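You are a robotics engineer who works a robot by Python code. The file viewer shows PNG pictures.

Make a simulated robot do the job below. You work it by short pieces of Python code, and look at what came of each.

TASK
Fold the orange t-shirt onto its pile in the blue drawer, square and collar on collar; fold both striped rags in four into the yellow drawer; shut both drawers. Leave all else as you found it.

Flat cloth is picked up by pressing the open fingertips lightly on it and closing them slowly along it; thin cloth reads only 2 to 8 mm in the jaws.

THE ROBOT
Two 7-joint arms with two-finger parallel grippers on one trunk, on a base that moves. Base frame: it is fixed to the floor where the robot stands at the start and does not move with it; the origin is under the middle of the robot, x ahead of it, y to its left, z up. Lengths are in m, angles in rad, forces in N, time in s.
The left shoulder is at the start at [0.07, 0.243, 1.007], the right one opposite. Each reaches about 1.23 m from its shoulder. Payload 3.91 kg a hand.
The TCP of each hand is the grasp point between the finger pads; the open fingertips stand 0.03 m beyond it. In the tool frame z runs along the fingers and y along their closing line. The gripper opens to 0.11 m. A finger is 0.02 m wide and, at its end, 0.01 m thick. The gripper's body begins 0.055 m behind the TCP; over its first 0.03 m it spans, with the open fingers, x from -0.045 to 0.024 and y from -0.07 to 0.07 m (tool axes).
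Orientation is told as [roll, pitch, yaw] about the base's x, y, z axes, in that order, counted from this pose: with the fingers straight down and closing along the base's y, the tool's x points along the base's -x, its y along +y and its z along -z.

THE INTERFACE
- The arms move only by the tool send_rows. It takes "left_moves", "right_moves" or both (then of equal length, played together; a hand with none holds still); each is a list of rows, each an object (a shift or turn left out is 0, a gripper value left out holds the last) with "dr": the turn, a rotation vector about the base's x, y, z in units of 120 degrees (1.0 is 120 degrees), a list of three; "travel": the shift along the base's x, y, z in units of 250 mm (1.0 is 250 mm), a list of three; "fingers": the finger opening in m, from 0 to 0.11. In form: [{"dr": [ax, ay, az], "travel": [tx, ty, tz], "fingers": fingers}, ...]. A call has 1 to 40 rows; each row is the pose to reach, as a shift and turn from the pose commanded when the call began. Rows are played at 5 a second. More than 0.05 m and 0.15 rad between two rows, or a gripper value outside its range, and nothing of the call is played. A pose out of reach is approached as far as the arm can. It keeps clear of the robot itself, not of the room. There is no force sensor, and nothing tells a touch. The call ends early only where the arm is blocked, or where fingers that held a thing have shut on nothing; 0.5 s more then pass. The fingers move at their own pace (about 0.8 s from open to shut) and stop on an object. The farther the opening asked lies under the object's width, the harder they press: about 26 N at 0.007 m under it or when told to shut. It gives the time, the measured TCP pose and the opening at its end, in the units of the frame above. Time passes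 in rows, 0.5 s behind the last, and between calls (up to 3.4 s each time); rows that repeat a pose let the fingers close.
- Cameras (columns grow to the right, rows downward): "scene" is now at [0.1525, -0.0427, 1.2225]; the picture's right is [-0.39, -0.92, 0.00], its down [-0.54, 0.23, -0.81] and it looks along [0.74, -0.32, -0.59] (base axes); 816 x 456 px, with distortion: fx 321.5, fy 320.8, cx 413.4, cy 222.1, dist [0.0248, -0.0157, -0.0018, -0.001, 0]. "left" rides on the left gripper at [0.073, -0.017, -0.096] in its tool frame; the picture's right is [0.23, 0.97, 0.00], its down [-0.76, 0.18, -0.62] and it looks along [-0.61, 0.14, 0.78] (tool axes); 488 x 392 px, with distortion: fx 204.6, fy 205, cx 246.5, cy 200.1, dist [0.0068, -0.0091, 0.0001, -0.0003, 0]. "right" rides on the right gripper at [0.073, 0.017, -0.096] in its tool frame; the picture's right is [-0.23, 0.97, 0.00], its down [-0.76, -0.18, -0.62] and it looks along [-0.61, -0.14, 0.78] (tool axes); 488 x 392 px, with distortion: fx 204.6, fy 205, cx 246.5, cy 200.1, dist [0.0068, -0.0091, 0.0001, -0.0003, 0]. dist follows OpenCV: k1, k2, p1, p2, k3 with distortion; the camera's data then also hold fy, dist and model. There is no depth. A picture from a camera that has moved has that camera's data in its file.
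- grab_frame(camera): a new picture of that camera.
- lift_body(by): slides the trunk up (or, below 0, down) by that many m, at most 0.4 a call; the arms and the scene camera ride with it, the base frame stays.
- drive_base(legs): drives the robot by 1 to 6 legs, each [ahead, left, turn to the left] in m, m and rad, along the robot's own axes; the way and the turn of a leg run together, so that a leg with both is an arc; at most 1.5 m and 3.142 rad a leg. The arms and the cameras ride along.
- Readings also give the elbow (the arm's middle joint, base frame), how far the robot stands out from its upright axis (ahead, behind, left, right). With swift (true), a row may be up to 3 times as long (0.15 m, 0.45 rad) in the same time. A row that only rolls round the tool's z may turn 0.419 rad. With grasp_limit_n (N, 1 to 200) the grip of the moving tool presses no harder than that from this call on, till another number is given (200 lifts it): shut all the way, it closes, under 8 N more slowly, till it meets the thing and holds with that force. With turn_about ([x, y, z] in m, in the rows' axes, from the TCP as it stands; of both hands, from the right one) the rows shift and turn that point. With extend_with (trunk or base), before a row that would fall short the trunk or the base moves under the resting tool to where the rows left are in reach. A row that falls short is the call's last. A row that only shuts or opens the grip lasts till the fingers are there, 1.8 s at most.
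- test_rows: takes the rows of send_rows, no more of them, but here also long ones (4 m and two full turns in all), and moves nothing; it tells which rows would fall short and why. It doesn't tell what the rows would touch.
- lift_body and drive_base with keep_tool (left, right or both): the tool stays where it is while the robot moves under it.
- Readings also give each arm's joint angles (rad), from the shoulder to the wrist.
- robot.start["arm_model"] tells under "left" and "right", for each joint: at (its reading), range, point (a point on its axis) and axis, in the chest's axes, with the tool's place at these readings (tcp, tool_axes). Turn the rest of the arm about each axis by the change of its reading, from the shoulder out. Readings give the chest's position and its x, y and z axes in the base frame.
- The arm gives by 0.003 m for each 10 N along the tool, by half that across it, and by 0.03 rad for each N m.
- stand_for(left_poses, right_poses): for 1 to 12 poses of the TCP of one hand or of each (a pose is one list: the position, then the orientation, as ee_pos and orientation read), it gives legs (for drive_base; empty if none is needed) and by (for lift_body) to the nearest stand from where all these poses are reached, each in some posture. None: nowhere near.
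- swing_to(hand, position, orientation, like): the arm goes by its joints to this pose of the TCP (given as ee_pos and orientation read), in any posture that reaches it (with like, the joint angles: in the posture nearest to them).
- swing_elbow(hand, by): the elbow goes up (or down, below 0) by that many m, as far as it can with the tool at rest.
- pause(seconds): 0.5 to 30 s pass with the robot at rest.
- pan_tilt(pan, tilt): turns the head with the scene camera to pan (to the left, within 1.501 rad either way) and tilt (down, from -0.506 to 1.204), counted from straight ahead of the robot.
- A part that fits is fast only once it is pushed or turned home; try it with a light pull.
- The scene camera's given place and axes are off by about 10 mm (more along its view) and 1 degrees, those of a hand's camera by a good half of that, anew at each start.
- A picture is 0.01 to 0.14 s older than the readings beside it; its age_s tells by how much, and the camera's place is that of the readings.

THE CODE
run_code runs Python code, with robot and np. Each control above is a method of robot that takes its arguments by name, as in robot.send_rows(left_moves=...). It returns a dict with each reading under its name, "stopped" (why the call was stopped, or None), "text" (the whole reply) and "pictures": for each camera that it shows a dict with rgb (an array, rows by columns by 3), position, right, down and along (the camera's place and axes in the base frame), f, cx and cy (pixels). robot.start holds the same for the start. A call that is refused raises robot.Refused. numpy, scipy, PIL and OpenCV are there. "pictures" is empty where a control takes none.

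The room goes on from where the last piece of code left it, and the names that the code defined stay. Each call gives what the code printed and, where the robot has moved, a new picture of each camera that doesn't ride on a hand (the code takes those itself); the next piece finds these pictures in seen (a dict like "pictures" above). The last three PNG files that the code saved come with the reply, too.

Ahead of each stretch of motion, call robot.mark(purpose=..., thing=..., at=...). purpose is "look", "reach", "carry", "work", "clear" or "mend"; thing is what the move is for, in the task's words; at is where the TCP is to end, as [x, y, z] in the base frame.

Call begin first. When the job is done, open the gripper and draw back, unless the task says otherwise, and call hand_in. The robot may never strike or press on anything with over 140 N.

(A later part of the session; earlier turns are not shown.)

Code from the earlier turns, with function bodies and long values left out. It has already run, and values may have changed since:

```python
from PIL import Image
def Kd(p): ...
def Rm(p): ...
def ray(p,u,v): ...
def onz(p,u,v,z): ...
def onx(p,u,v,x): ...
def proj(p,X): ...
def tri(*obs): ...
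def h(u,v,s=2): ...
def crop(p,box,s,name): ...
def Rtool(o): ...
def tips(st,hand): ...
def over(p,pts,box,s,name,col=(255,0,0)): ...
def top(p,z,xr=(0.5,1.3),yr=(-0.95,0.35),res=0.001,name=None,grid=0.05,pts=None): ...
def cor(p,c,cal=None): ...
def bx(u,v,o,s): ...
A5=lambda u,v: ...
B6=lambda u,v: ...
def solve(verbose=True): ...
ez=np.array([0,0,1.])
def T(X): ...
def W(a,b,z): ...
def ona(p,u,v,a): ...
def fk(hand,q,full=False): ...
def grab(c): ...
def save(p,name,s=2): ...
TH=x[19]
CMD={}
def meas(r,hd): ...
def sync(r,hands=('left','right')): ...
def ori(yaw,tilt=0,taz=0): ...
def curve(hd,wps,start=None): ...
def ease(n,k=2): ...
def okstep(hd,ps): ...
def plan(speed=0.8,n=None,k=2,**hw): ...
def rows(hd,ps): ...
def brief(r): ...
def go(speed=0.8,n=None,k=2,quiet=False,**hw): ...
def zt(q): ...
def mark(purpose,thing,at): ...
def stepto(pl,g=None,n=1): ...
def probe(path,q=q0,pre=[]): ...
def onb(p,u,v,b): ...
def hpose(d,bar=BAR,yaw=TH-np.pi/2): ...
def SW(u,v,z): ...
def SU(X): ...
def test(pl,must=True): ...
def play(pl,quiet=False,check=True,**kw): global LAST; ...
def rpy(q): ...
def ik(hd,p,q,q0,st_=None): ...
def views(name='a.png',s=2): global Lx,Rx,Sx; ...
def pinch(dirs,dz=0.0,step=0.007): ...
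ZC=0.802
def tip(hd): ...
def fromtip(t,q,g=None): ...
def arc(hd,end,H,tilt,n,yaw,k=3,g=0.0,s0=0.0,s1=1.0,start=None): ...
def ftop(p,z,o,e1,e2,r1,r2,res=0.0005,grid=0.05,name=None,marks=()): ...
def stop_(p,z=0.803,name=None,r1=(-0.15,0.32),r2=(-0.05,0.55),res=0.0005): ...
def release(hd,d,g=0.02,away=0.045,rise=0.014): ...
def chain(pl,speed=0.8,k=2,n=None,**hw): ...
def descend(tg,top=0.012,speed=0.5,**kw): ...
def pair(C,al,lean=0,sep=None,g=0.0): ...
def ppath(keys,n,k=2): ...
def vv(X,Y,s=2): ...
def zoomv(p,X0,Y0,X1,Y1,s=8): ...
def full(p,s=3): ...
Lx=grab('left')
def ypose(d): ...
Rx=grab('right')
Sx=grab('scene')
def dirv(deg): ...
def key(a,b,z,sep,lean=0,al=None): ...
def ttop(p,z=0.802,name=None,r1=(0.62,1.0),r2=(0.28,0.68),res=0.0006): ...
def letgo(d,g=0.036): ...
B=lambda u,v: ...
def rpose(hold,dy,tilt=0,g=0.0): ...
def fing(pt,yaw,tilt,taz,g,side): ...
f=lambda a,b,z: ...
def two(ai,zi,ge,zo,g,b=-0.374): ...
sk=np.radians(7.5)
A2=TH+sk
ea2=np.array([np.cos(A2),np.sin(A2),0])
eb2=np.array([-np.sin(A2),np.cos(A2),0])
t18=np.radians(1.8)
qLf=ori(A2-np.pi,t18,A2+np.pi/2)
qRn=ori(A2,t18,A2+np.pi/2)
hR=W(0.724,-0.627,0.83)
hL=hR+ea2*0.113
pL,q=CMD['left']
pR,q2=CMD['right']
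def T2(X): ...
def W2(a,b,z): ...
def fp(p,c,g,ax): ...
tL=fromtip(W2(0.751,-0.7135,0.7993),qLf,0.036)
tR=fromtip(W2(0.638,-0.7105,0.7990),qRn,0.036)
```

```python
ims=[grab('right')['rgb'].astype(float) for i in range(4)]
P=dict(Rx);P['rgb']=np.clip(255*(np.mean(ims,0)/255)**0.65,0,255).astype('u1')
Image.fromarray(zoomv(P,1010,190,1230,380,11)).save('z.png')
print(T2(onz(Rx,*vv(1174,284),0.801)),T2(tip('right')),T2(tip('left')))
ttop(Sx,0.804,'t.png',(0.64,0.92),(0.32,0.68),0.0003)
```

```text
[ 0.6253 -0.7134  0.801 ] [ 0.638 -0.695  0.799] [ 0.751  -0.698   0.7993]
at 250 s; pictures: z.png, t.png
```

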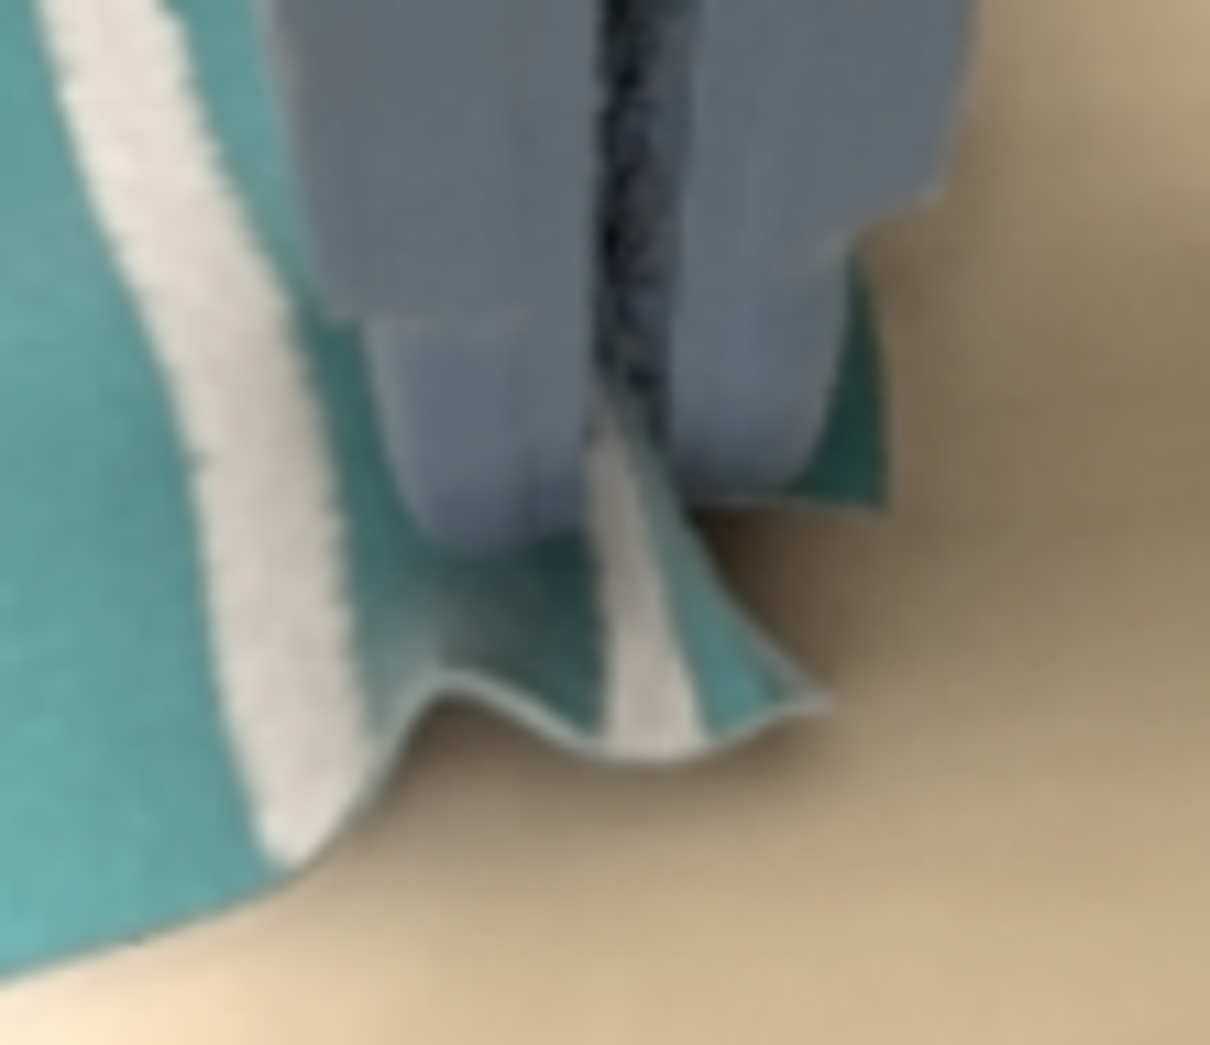

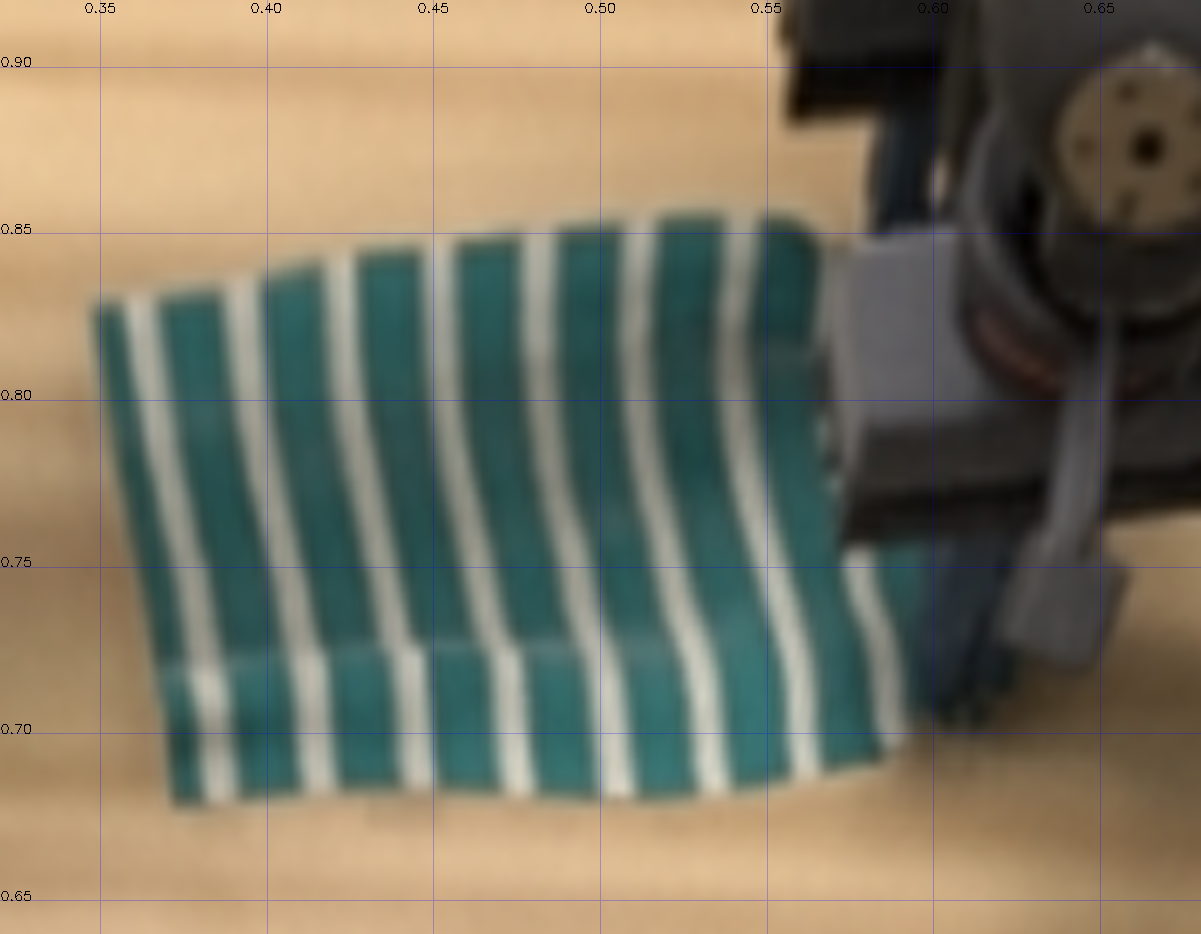

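```python
print(T2(W(0.678,-0.371,0.802)),T2(W(0.830,-0.348,0.802)))
sL=tip('left');sR=tip('right')
eL=W2(0.761,-0.488,ZC+0.016);eR=W2(0.648,-0.490,ZC+0.013)
mark('work','teal striped rag, second fold',eR)
pl={'left':arc('left',eL,0.082,np.radians(42),5,A2-np.pi,k=2,s1=0.22,start=sL),'right':arc('right',eR,0.082,np.radians(42),5,A2,k=2,s1=0.22,start=sR)}
play(pl)
views('v.png');crop(Sx,(345,170,515,290),8,'s.png')
```

```text
[ 0.6238 -0.4563  0.802 ] [ 0.7775 -0.4534  0.802 ]
5 rows: every row is in reach
t 251.4 stopped: None
left [ 0.8718 -0.5086  0.8838] T [ 0.8336 -0.569   0.8838] err mm [ 0.2 -1.   0.1] rot 0.009 gap 0.0034 q [1.429, 0.297, -1.815, 1.632, 1.415, -1.23, -1.642] elb [0.698, -0.042, 1.222]
right [ 0.7597 -0.5303  0.884 ] T [ 0.7203 -0.5827  0.884 ] err mm [-0.7 -2.4  1. ] rot 0.003 gap 0.0031 q [1.379, 0.733, -1.812, 2.07, 1.23, -1.381, 1.267] elb [0.659, -0.991, 1.215]
at 252 s; pictures: scene, v.png, s.png
```

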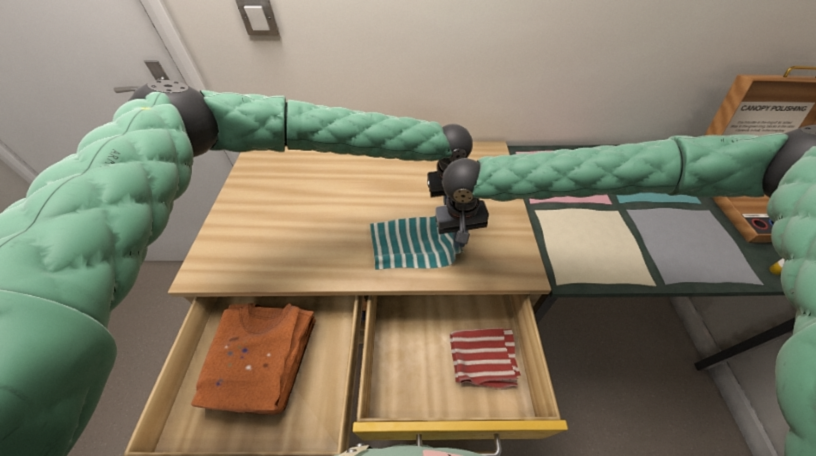

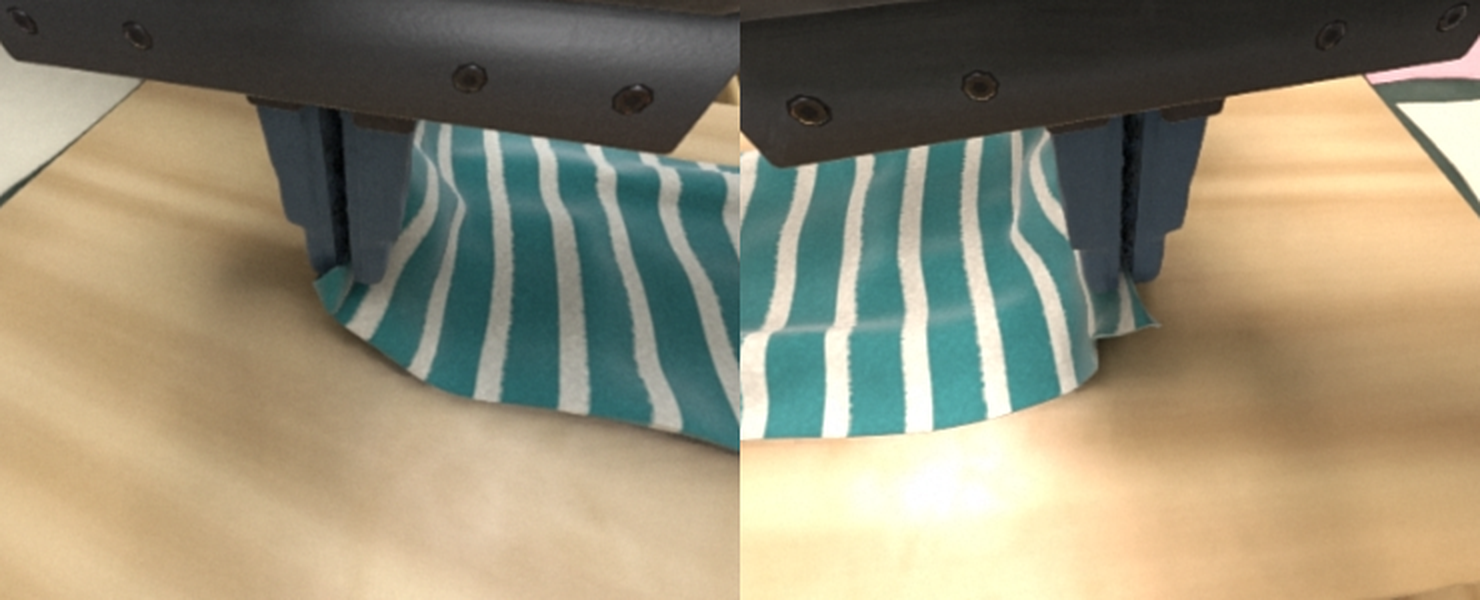

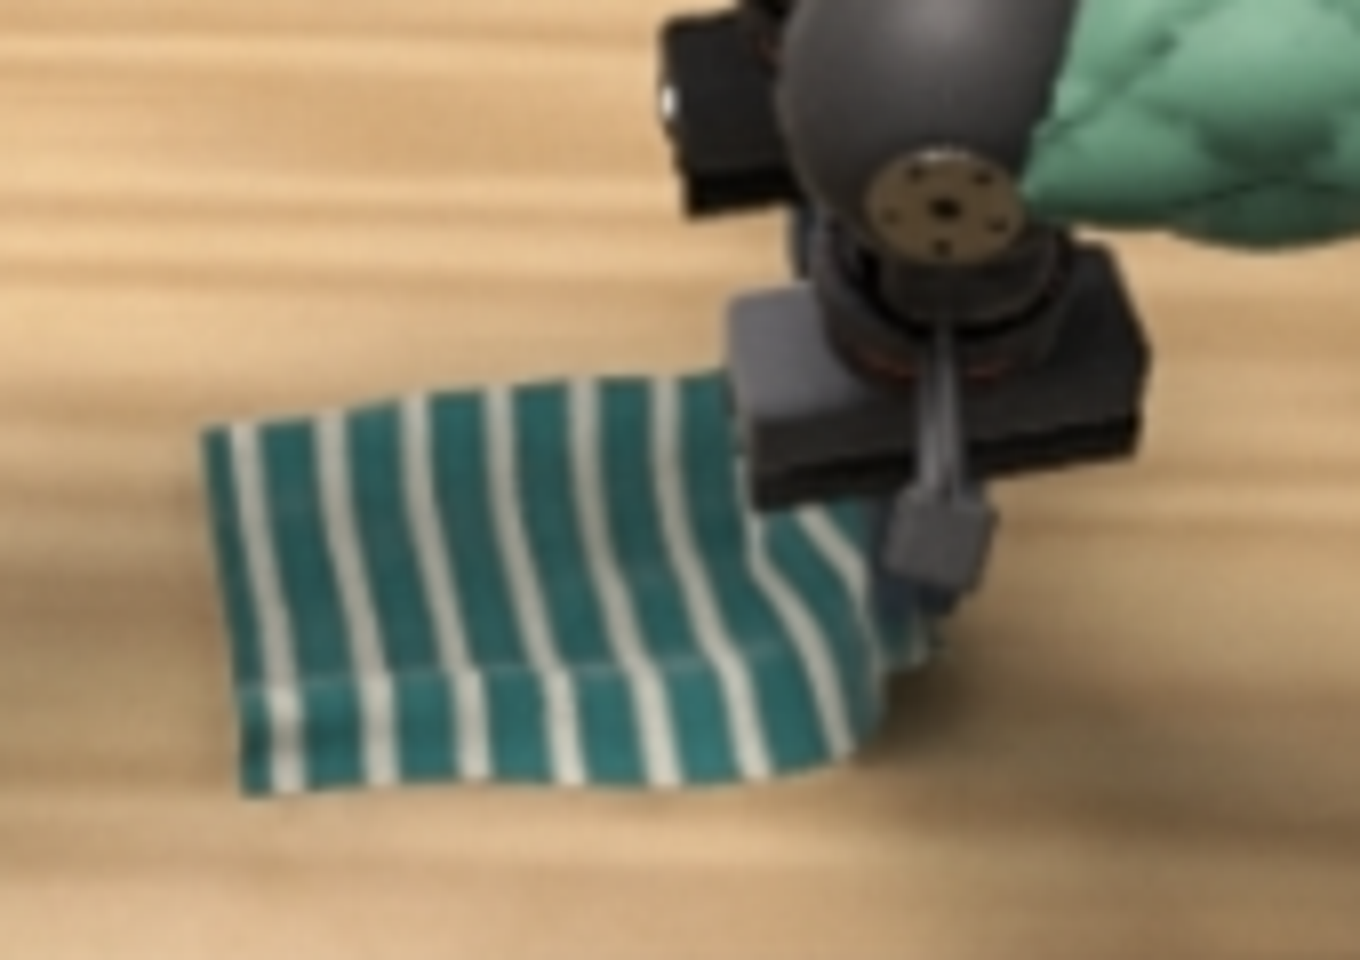

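```python
pl={'left':arc('left',eL,0.082,np.radians(42),11,A2-np.pi,k=2,s0=0.22,s1=0.93,start=sL),'right':arc('right',eR,0.082,np.radians(42),11,A2,k=2,s0=0.22,s1=0.93,start=sR)}
play(pl)
views('v.png');crop(Sx,(345,170,515,290),8,'s.png')
```

```text
11 rows: every row is in reach
t 254.2 stopped: None
left [ 0.8411 -0.307   0.8583] T [ 0.8173 -0.3658  0.8583] err mm [ 0.4  1.7 -0. ] rot 0.002 gap 0.0034 q [1.171, 0.827, -1.628, 1.836, 1.63, -0.682, -2.192] elb [0.522, 0.195, 1.152]
right [ 0.7299 -0.333   0.856 ] T [ 0.7045 -0.3838  0.856 ] err mm [-0.5  0.2  0.6] rot 0.005 gap 0.0031 q [1.487, 0.063, -2.07, 1.714, 1.429, -1.805, 1.583] elb [0.758, -0.65, 1.244]
at 255 s; pictures: scene, v.png, s.png
```

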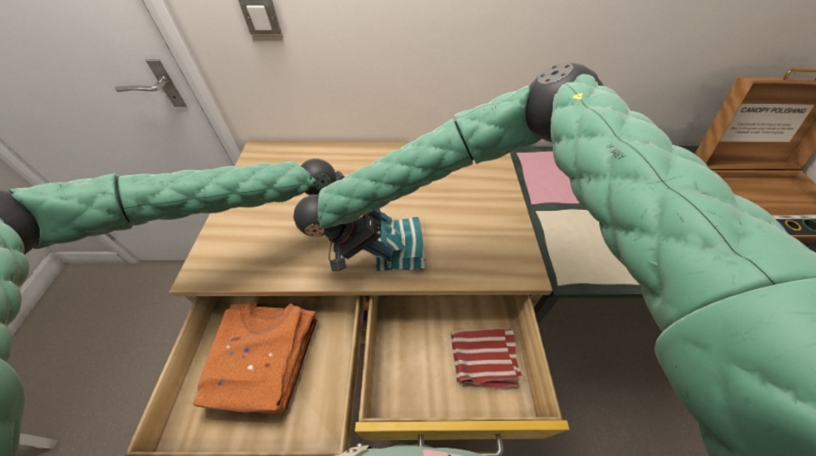

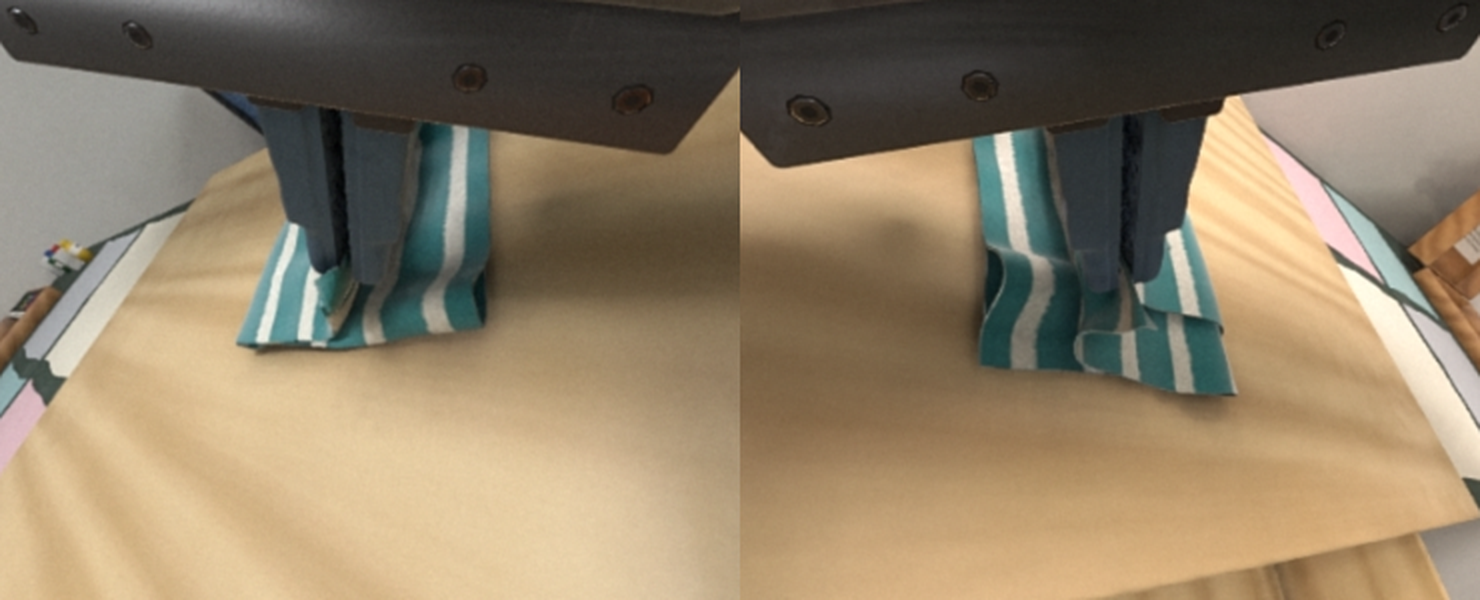

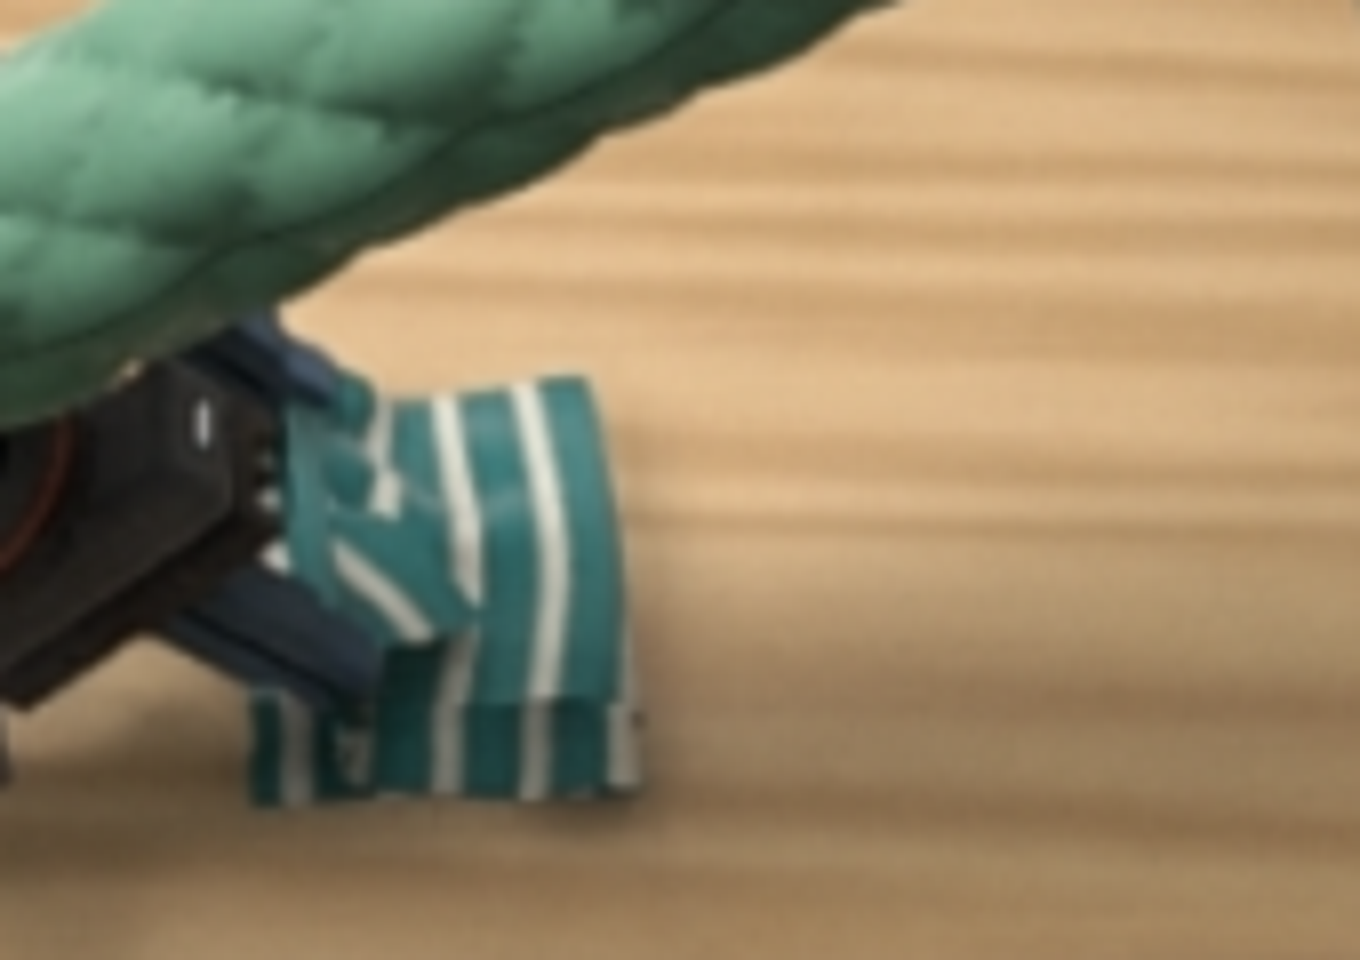

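```python
def avg(cam,n=4,gm=0.7):
    ps=[grab(cam) for i in range(n)];P=dict(ps[0]);P['rgb']=np.clip(255*(np.mean([p['rgb'].astype(float) for p in ps],0)/255)**gm,0,255).astype('u1');return P
PS=avg('scene');PR=avg('right');PL=avg('left')
crop(PS,(362,205,432,277),16,'s.png')
Image.fromarray(np.hstack([zoomv(PL,220,110,510,400,5),zoomv(PR,960,120,1250,410,5)])).save('z.png')
```

```text
at 255 s; pictures: s.png, z.png
```

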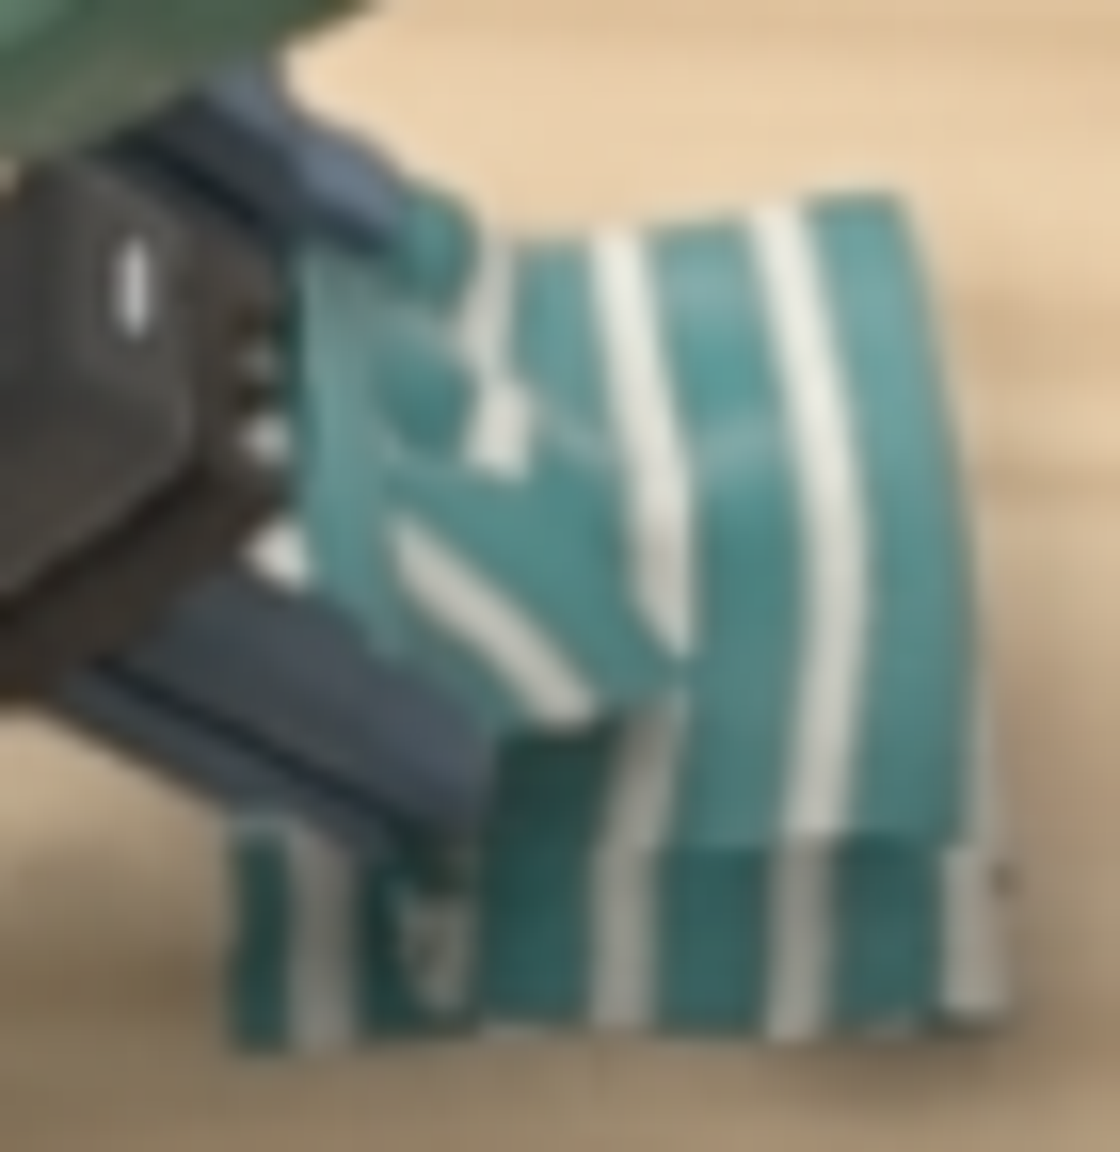

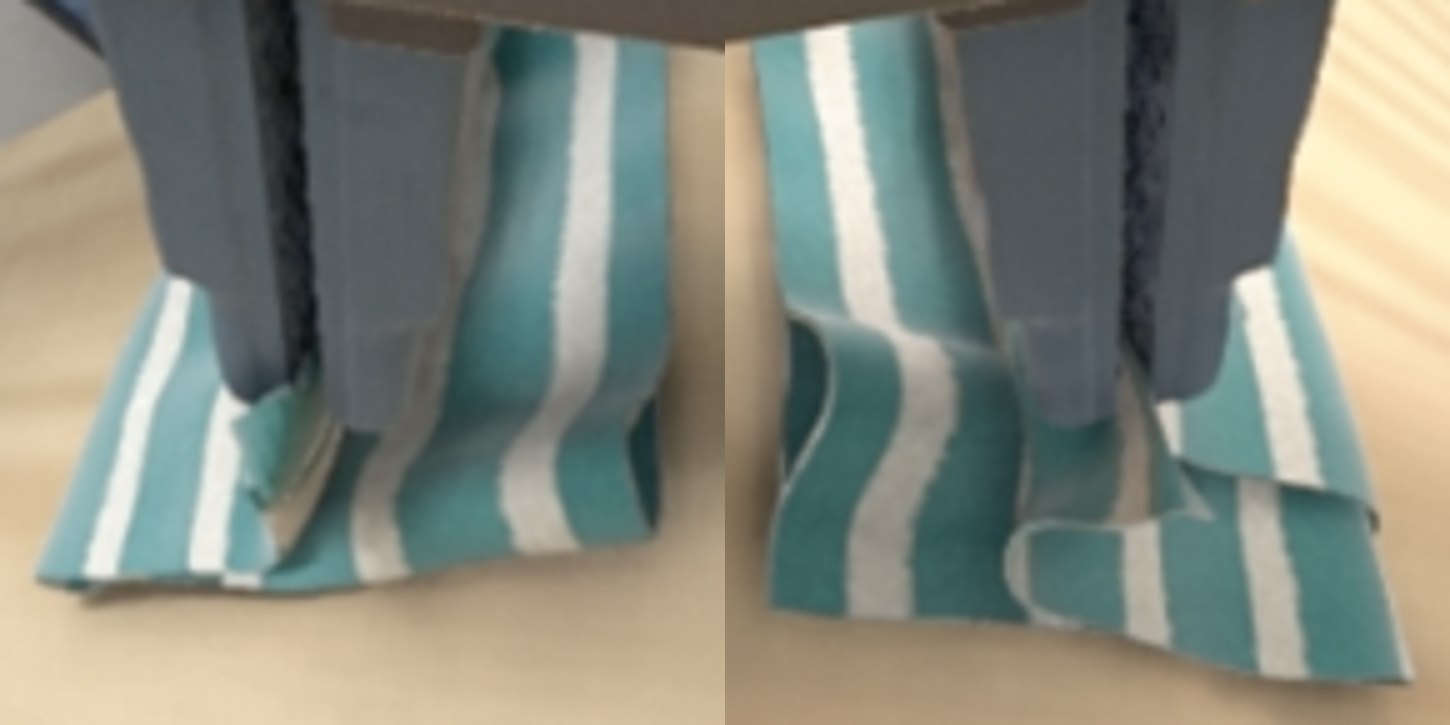

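```python
o=(362,205)
for nm,u,v,z in [('foldN',1010,1000,.808),('foldM',975,600,.808),('foldF',900,200,.808),('leftN',235,1050,.802),('s6',810,900,.812),('s7',630,900,.812),('topedge',800,835,.812)]:
    print(nm,T2(onz(PS,*bx(u,v,o,16),z)))
print('L',T2(onz(PL,*vv(484,325),0.804)),T2(onz(PL,*vv(236,343),0.808)))
print('R',T2(onz(PR,*vv(980,365),0.802)),T2(onz(PR,*vv(1236,394),0.808)))
print(T2(tip('left')),T2(tip('right')))
print('corner3',T2(tri((PS,*bx(440,1000,o,16)),(PR,*vv(1157,326)))[0]))
```

```text
foldN [ 0.6116 -0.5788  0.808 ]
foldM [ 0.6896 -0.5854  0.808 ]
foldF [ 0.7786 -0.5857  0.808 ]
leftN [ 0.6224 -0.456   0.802 ]
s6 [ 0.6319 -0.5494  0.812 ]
s7 [ 0.6357 -0.5208  0.812 ]
topedge [ 0.6443 -0.5495  0.812 ]
L [ 0.7747 -0.4546  0.804 ] [ 0.7725 -0.5953  0.808 ]
R [ 0.6222 -0.4562  0.802 ] [ 0.6092 -0.5776  0.808 ]
[ 0.7609 -0.4905  0.8357] [ 0.6479 -0.4925  0.8327]
corner3 [ 0.6128 -0.4894  0.8401]
at 255 s; pictures: none, as the robot has not moved
```

```python
q42L=CMD['left'][1];q42R=CMD['right'][1]
eL=W2(0.761,-0.488,ZC+0.016);eR=W2(0.648,-0.496,ZC+0.014)
pl=plan(n=3,k=1,left=[fromtip(eL,q42L,0.0)],right=[fromtip(eR,q42R,0.0)])
sv=dict(CMD)
for hd in pl: CMD[hd]=pl[hd][-1][:2]
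for hd in pl: pl[hd]=pl[hd]+release(hd,eb2,g=0.018,away=0.06,rise=0.012)
CMD.update(sv)
mark('clear','teal striped rag',pl['right'][-1][0])
play(pl)
views('v.png');PS=avg('scene');crop(PS,(355,205,440,280),14,'s.png')
```

```text
8 rows: every row is in reach
t 257.1 stopped: None
left [ 0.8289 -0.2506  0.8573] T [ 0.8091 -0.3086  0.8573] err mm [-0.5  2.   0.1] rot 0.002 gap 0.0184 q [1.159, 0.916, -1.618, 1.854, 1.705, -0.695, -2.304] elb [0.486, 0.226, 1.161]
right [ 0.7185 -0.282   0.8563] T [ 0.6967 -0.3321  0.8563] err mm [-1.9  1.1  1.1] rot 0.003 gap 0.018 q [1.511, -0.044, -2.094, 1.644, 1.503, -1.772, 1.597] elb [0.752, -0.593, 1.256]
at 257 s; pictures: scene, v.png, s.png
```

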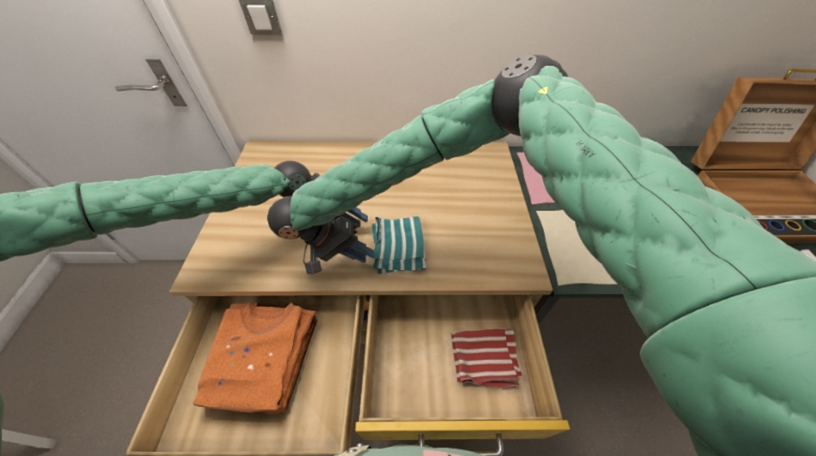

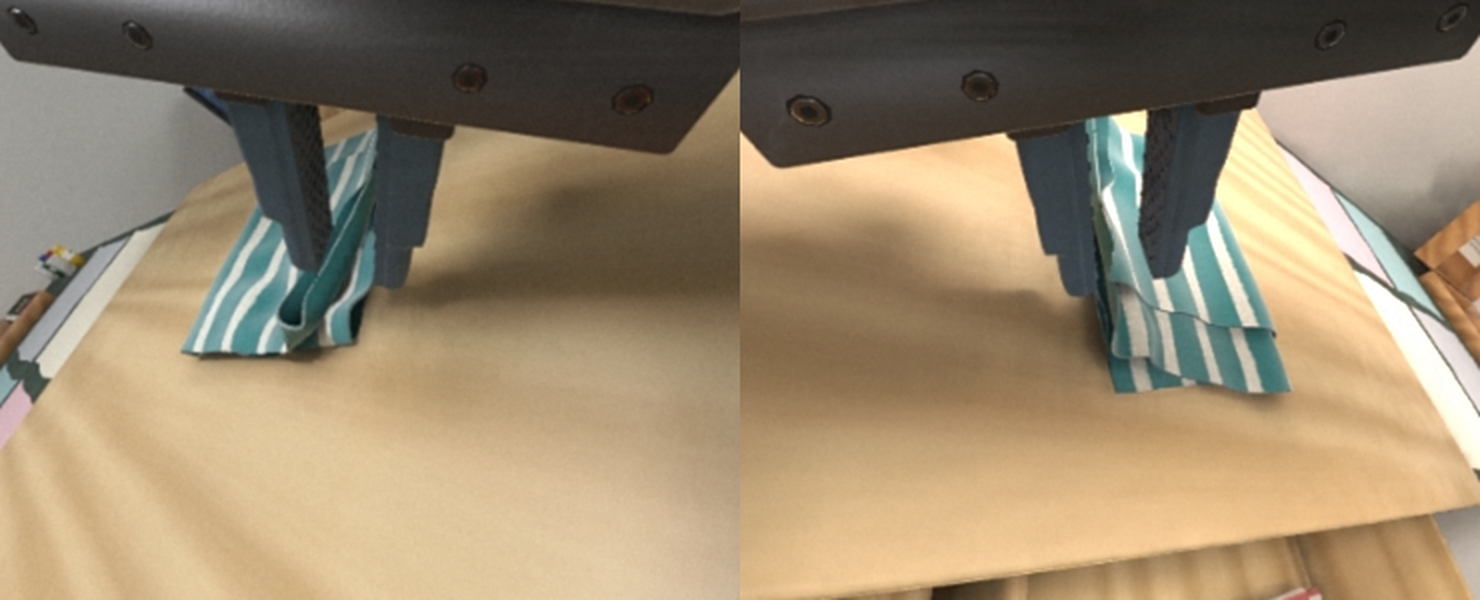

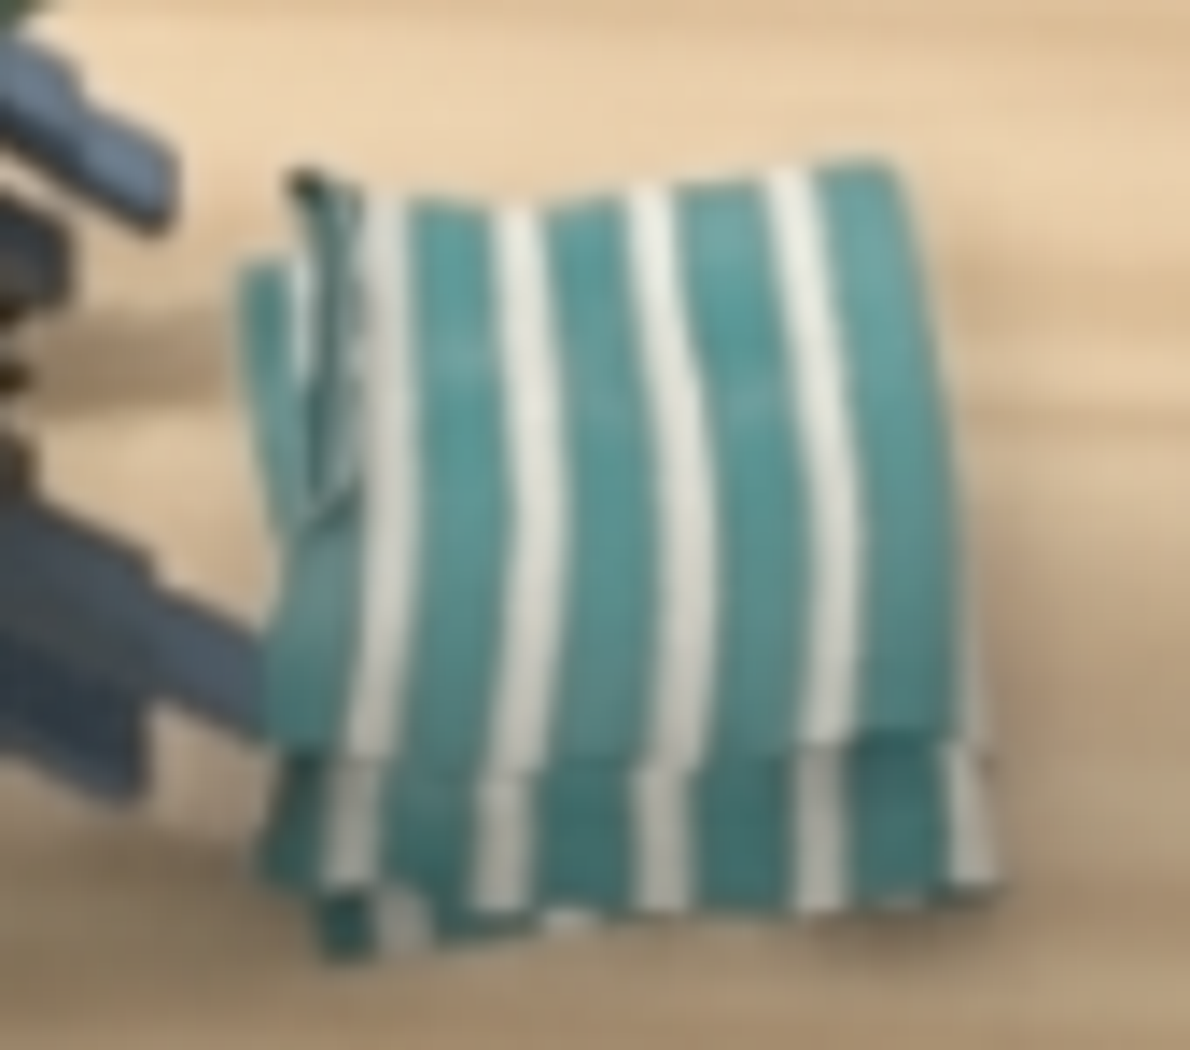

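```python
PR=avg('right');PL=avg('left')
Image.fromarray(np.hstack([zoomv(PL,160,110,450,400,5),zoomv(PR,1020,120,1310,410,5)])).save('z.png')
o=(355,205)
print('far corner',T2(tri((PS,*bx(300,180,o,14)),(PL,*vv(292,330)))[0]),tri((PS,*bx(300,180,o,14)),(PL,*vv(292,330)))[1])
print('c3',T2(tri((PS,*bx(258,875,o,14)),(PR,*vv(1115,357)))[0]),tri((PS,*bx(258,875,o,14)),(PR,*vv(1115,357)))[1])
print('c4',T2(tri((PS,*bx(265,745,o,14)),(PR,*vv(1115,283)))[0]),tri((PS,*bx(265,745,o,14)),(PR,*vv(1115,283)))[1])
print(T2(tip('left')),T2(tip('right')))
```

```text
far corner [ 0.779  -0.4665  0.824 ] [0.0007, 0.0007]
c3 [ 0.6215 -0.4479  0.816 ] [0.0016, 0.0016]
c4 [ 0.6469 -0.4513  0.8205] [0.0007, 0.0007]
[ 0.7611 -0.4333  0.8346] [ 0.6481 -0.4413  0.8326]
at 257 s; pictures: z.png
```

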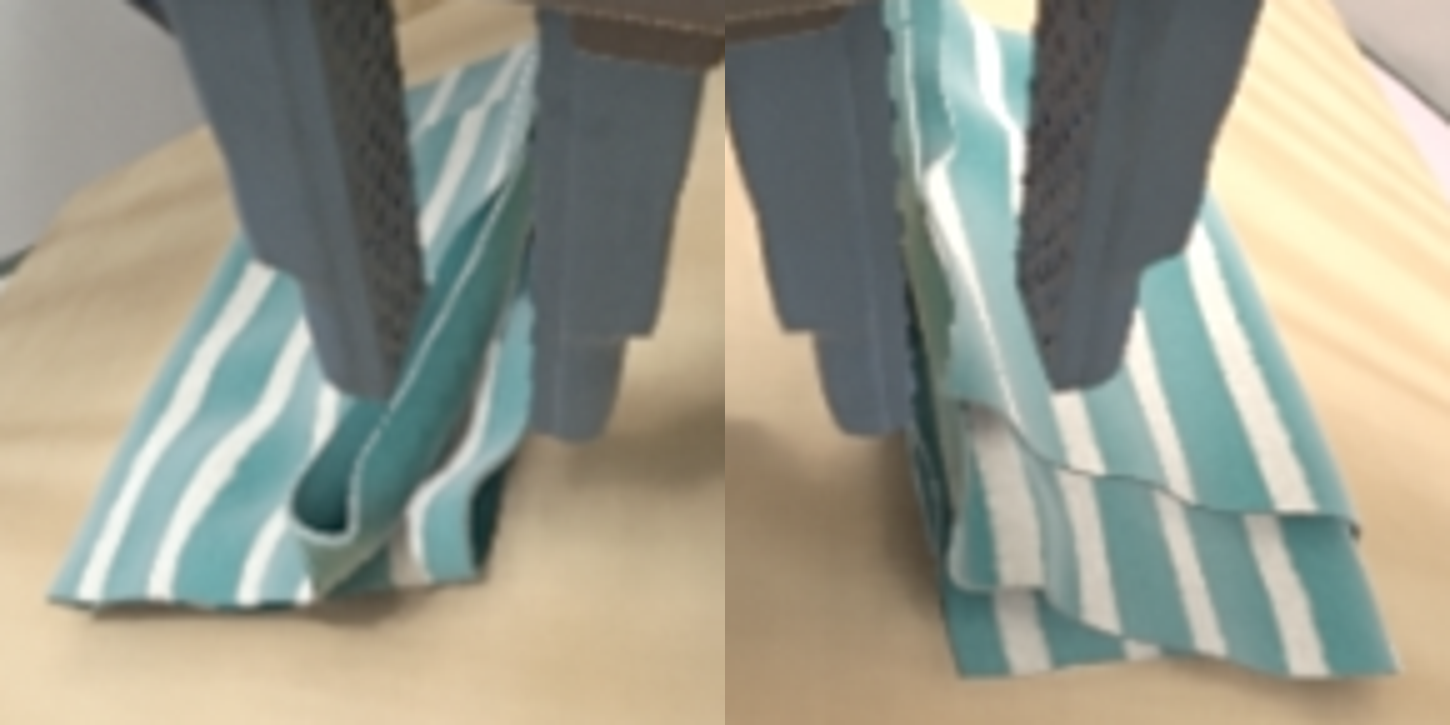

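```python
A3=TH+np.radians(3.5);ea3=np.array([np.cos(A3),np.sin(A3),0]);eb3=np.array([-np.sin(A3),np.cos(A3),0])
t45=np.radians(4.5)
qL3=ori(A3-np.pi,t45,A3+np.pi/2);qR3=ori(A3,t45,A3+np.pi/2)
hR=W2(0.655,-0.572,0.835);hL=hR+ea3*0.11
def mid(a,b,z,tl,yaw): return fromtip(W2(a,b,z),ori(yaw,np.radians(tl),A2-np.pi/2),0.036)
mark('reach','folded teal rag, its fold',hR+ez*.03)
go(speed=0.9,left=[mid(0.762,-0.438,0.858,33,A2-np.pi),mid(0.763,-0.51,0.862,13,A2-np.pi-0.03),fromtip(hL,qL3,0.036)],
   right=[mid(0.649,-0.443,0.858,33,A2),mid(0.651,-0.507,0.862,13,A2-0.03),fromtip(hR,qR3,0.036)])
views('v.png');PS=avg('scene');crop(PS,(355,205,440,280),14,'s.png')
```

```text
8 rows: every row is in reach
t 259.7 stopped: None
left [ 0.8651 -0.4183  0.8657] T [ 0.8333 -0.4785  0.8657] err mm [-0.6 -1.3  0.8] rot 0.006 gap 0.0354 q [1.426, 0.398, -1.845, 1.688, 1.372, -1.332, -1.738] elb [0.679, 0.009, 1.222]
right [ 0.756  -0.4332  0.8656] T [ 0.7234 -0.4856  0.8656] err mm [-0.6 -1.7  0.7] rot 0.006 gap 0.036 q [1.461, 0.565, -1.937, 1.995, 1.3, -1.154, 1.431] elb [0.708, -0.913, 1.24]
at 260 s; pictures: scene, v.png, s.png
```

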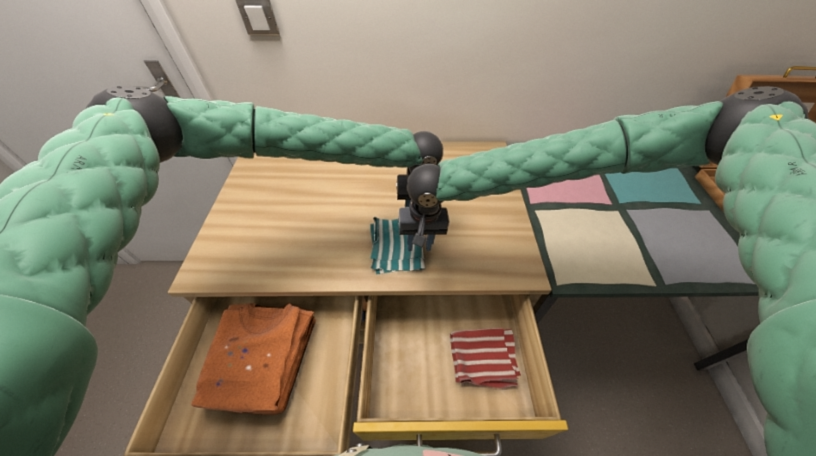

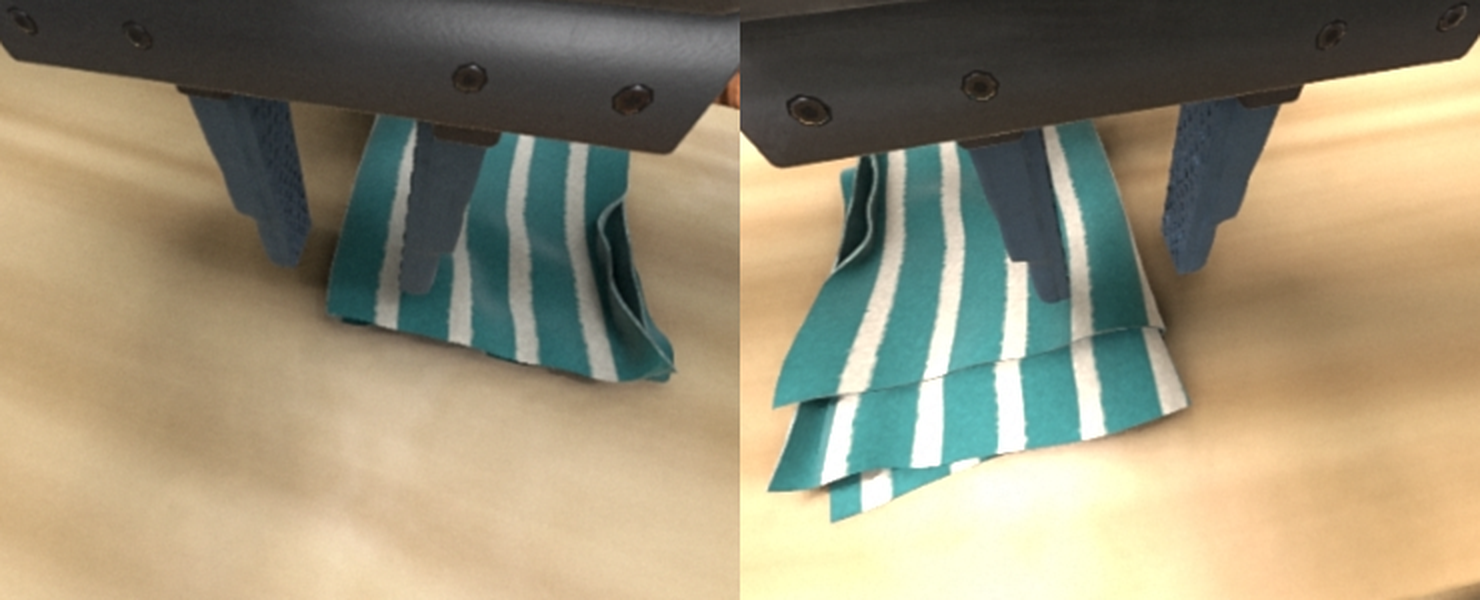

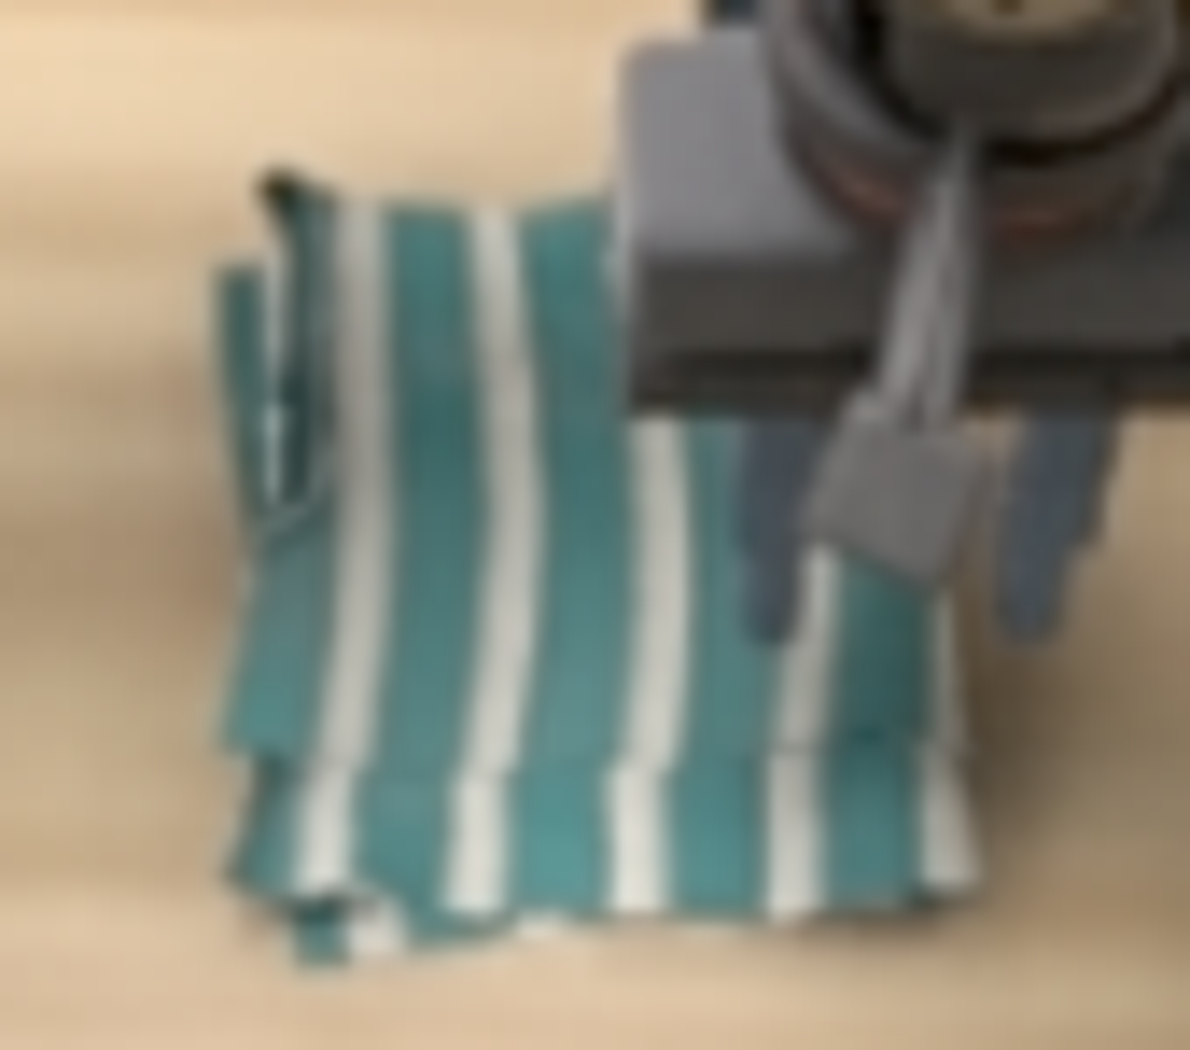

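```python
def T3(X): return np.array([X@ea3,X@eb3,X[2]]).round(4)
def W3(a,b,z): return a*ea3+b*eb3+z*ez
o=(355,205)
for s,r in [((965,745),(1165,328)),((975,882),(1187,405)),((222,745),(773,407)),((228,880),(768,490))]:
    x=tri((PS,*bx(*s,o,14)),(Rx,*vv(*r)));print(T3(x[0]),x[1])
for nm,p,u,v,z in [('L',Lx,328,316,.812),('L2',Lx,333,265,.810),('R',Rx,1143,265,.812),('R2',Rx,1130,225,.812)]: print(nm,T3(onz(p,*vv(u,v),z)))
x=tri((Lx,*vv(352,195)),(Rx,*vv(1118,180)));print(T3(x[0]),x[1])
print(T3(tip('left')),T3(tip('right')))
ttop(Sx,0.635,'t.png',(0.33,0.66),(0.33,0.78),0.0005)
```

```text
[ 0.6715 -0.5373  0.8181] [0.0004, 0.0004]
[ 0.6478 -0.5374  0.8091] [0.0005, 0.0005]
[ 0.6786 -0.4021  0.8199] [0.0004, 0.0004]
[ 0.6546 -0.4027  0.8137] [0.0003, 0.0003]
L [ 0.8159 -0.531   0.812 ]
L2 [ 0.7935 -0.5352  0.81  ]
R [ 0.7007 -0.5379  0.812 ]
R2 [ 0.7211 -0.5379  0.812 ]
[ 0.7523 -0.5384  0.8062] [0.0015, 0.0015]
[ 0.8033 -0.5249  0.835 ] [ 0.6933 -0.5249  0.835 ]
at 260 s; pictures: t.png
```

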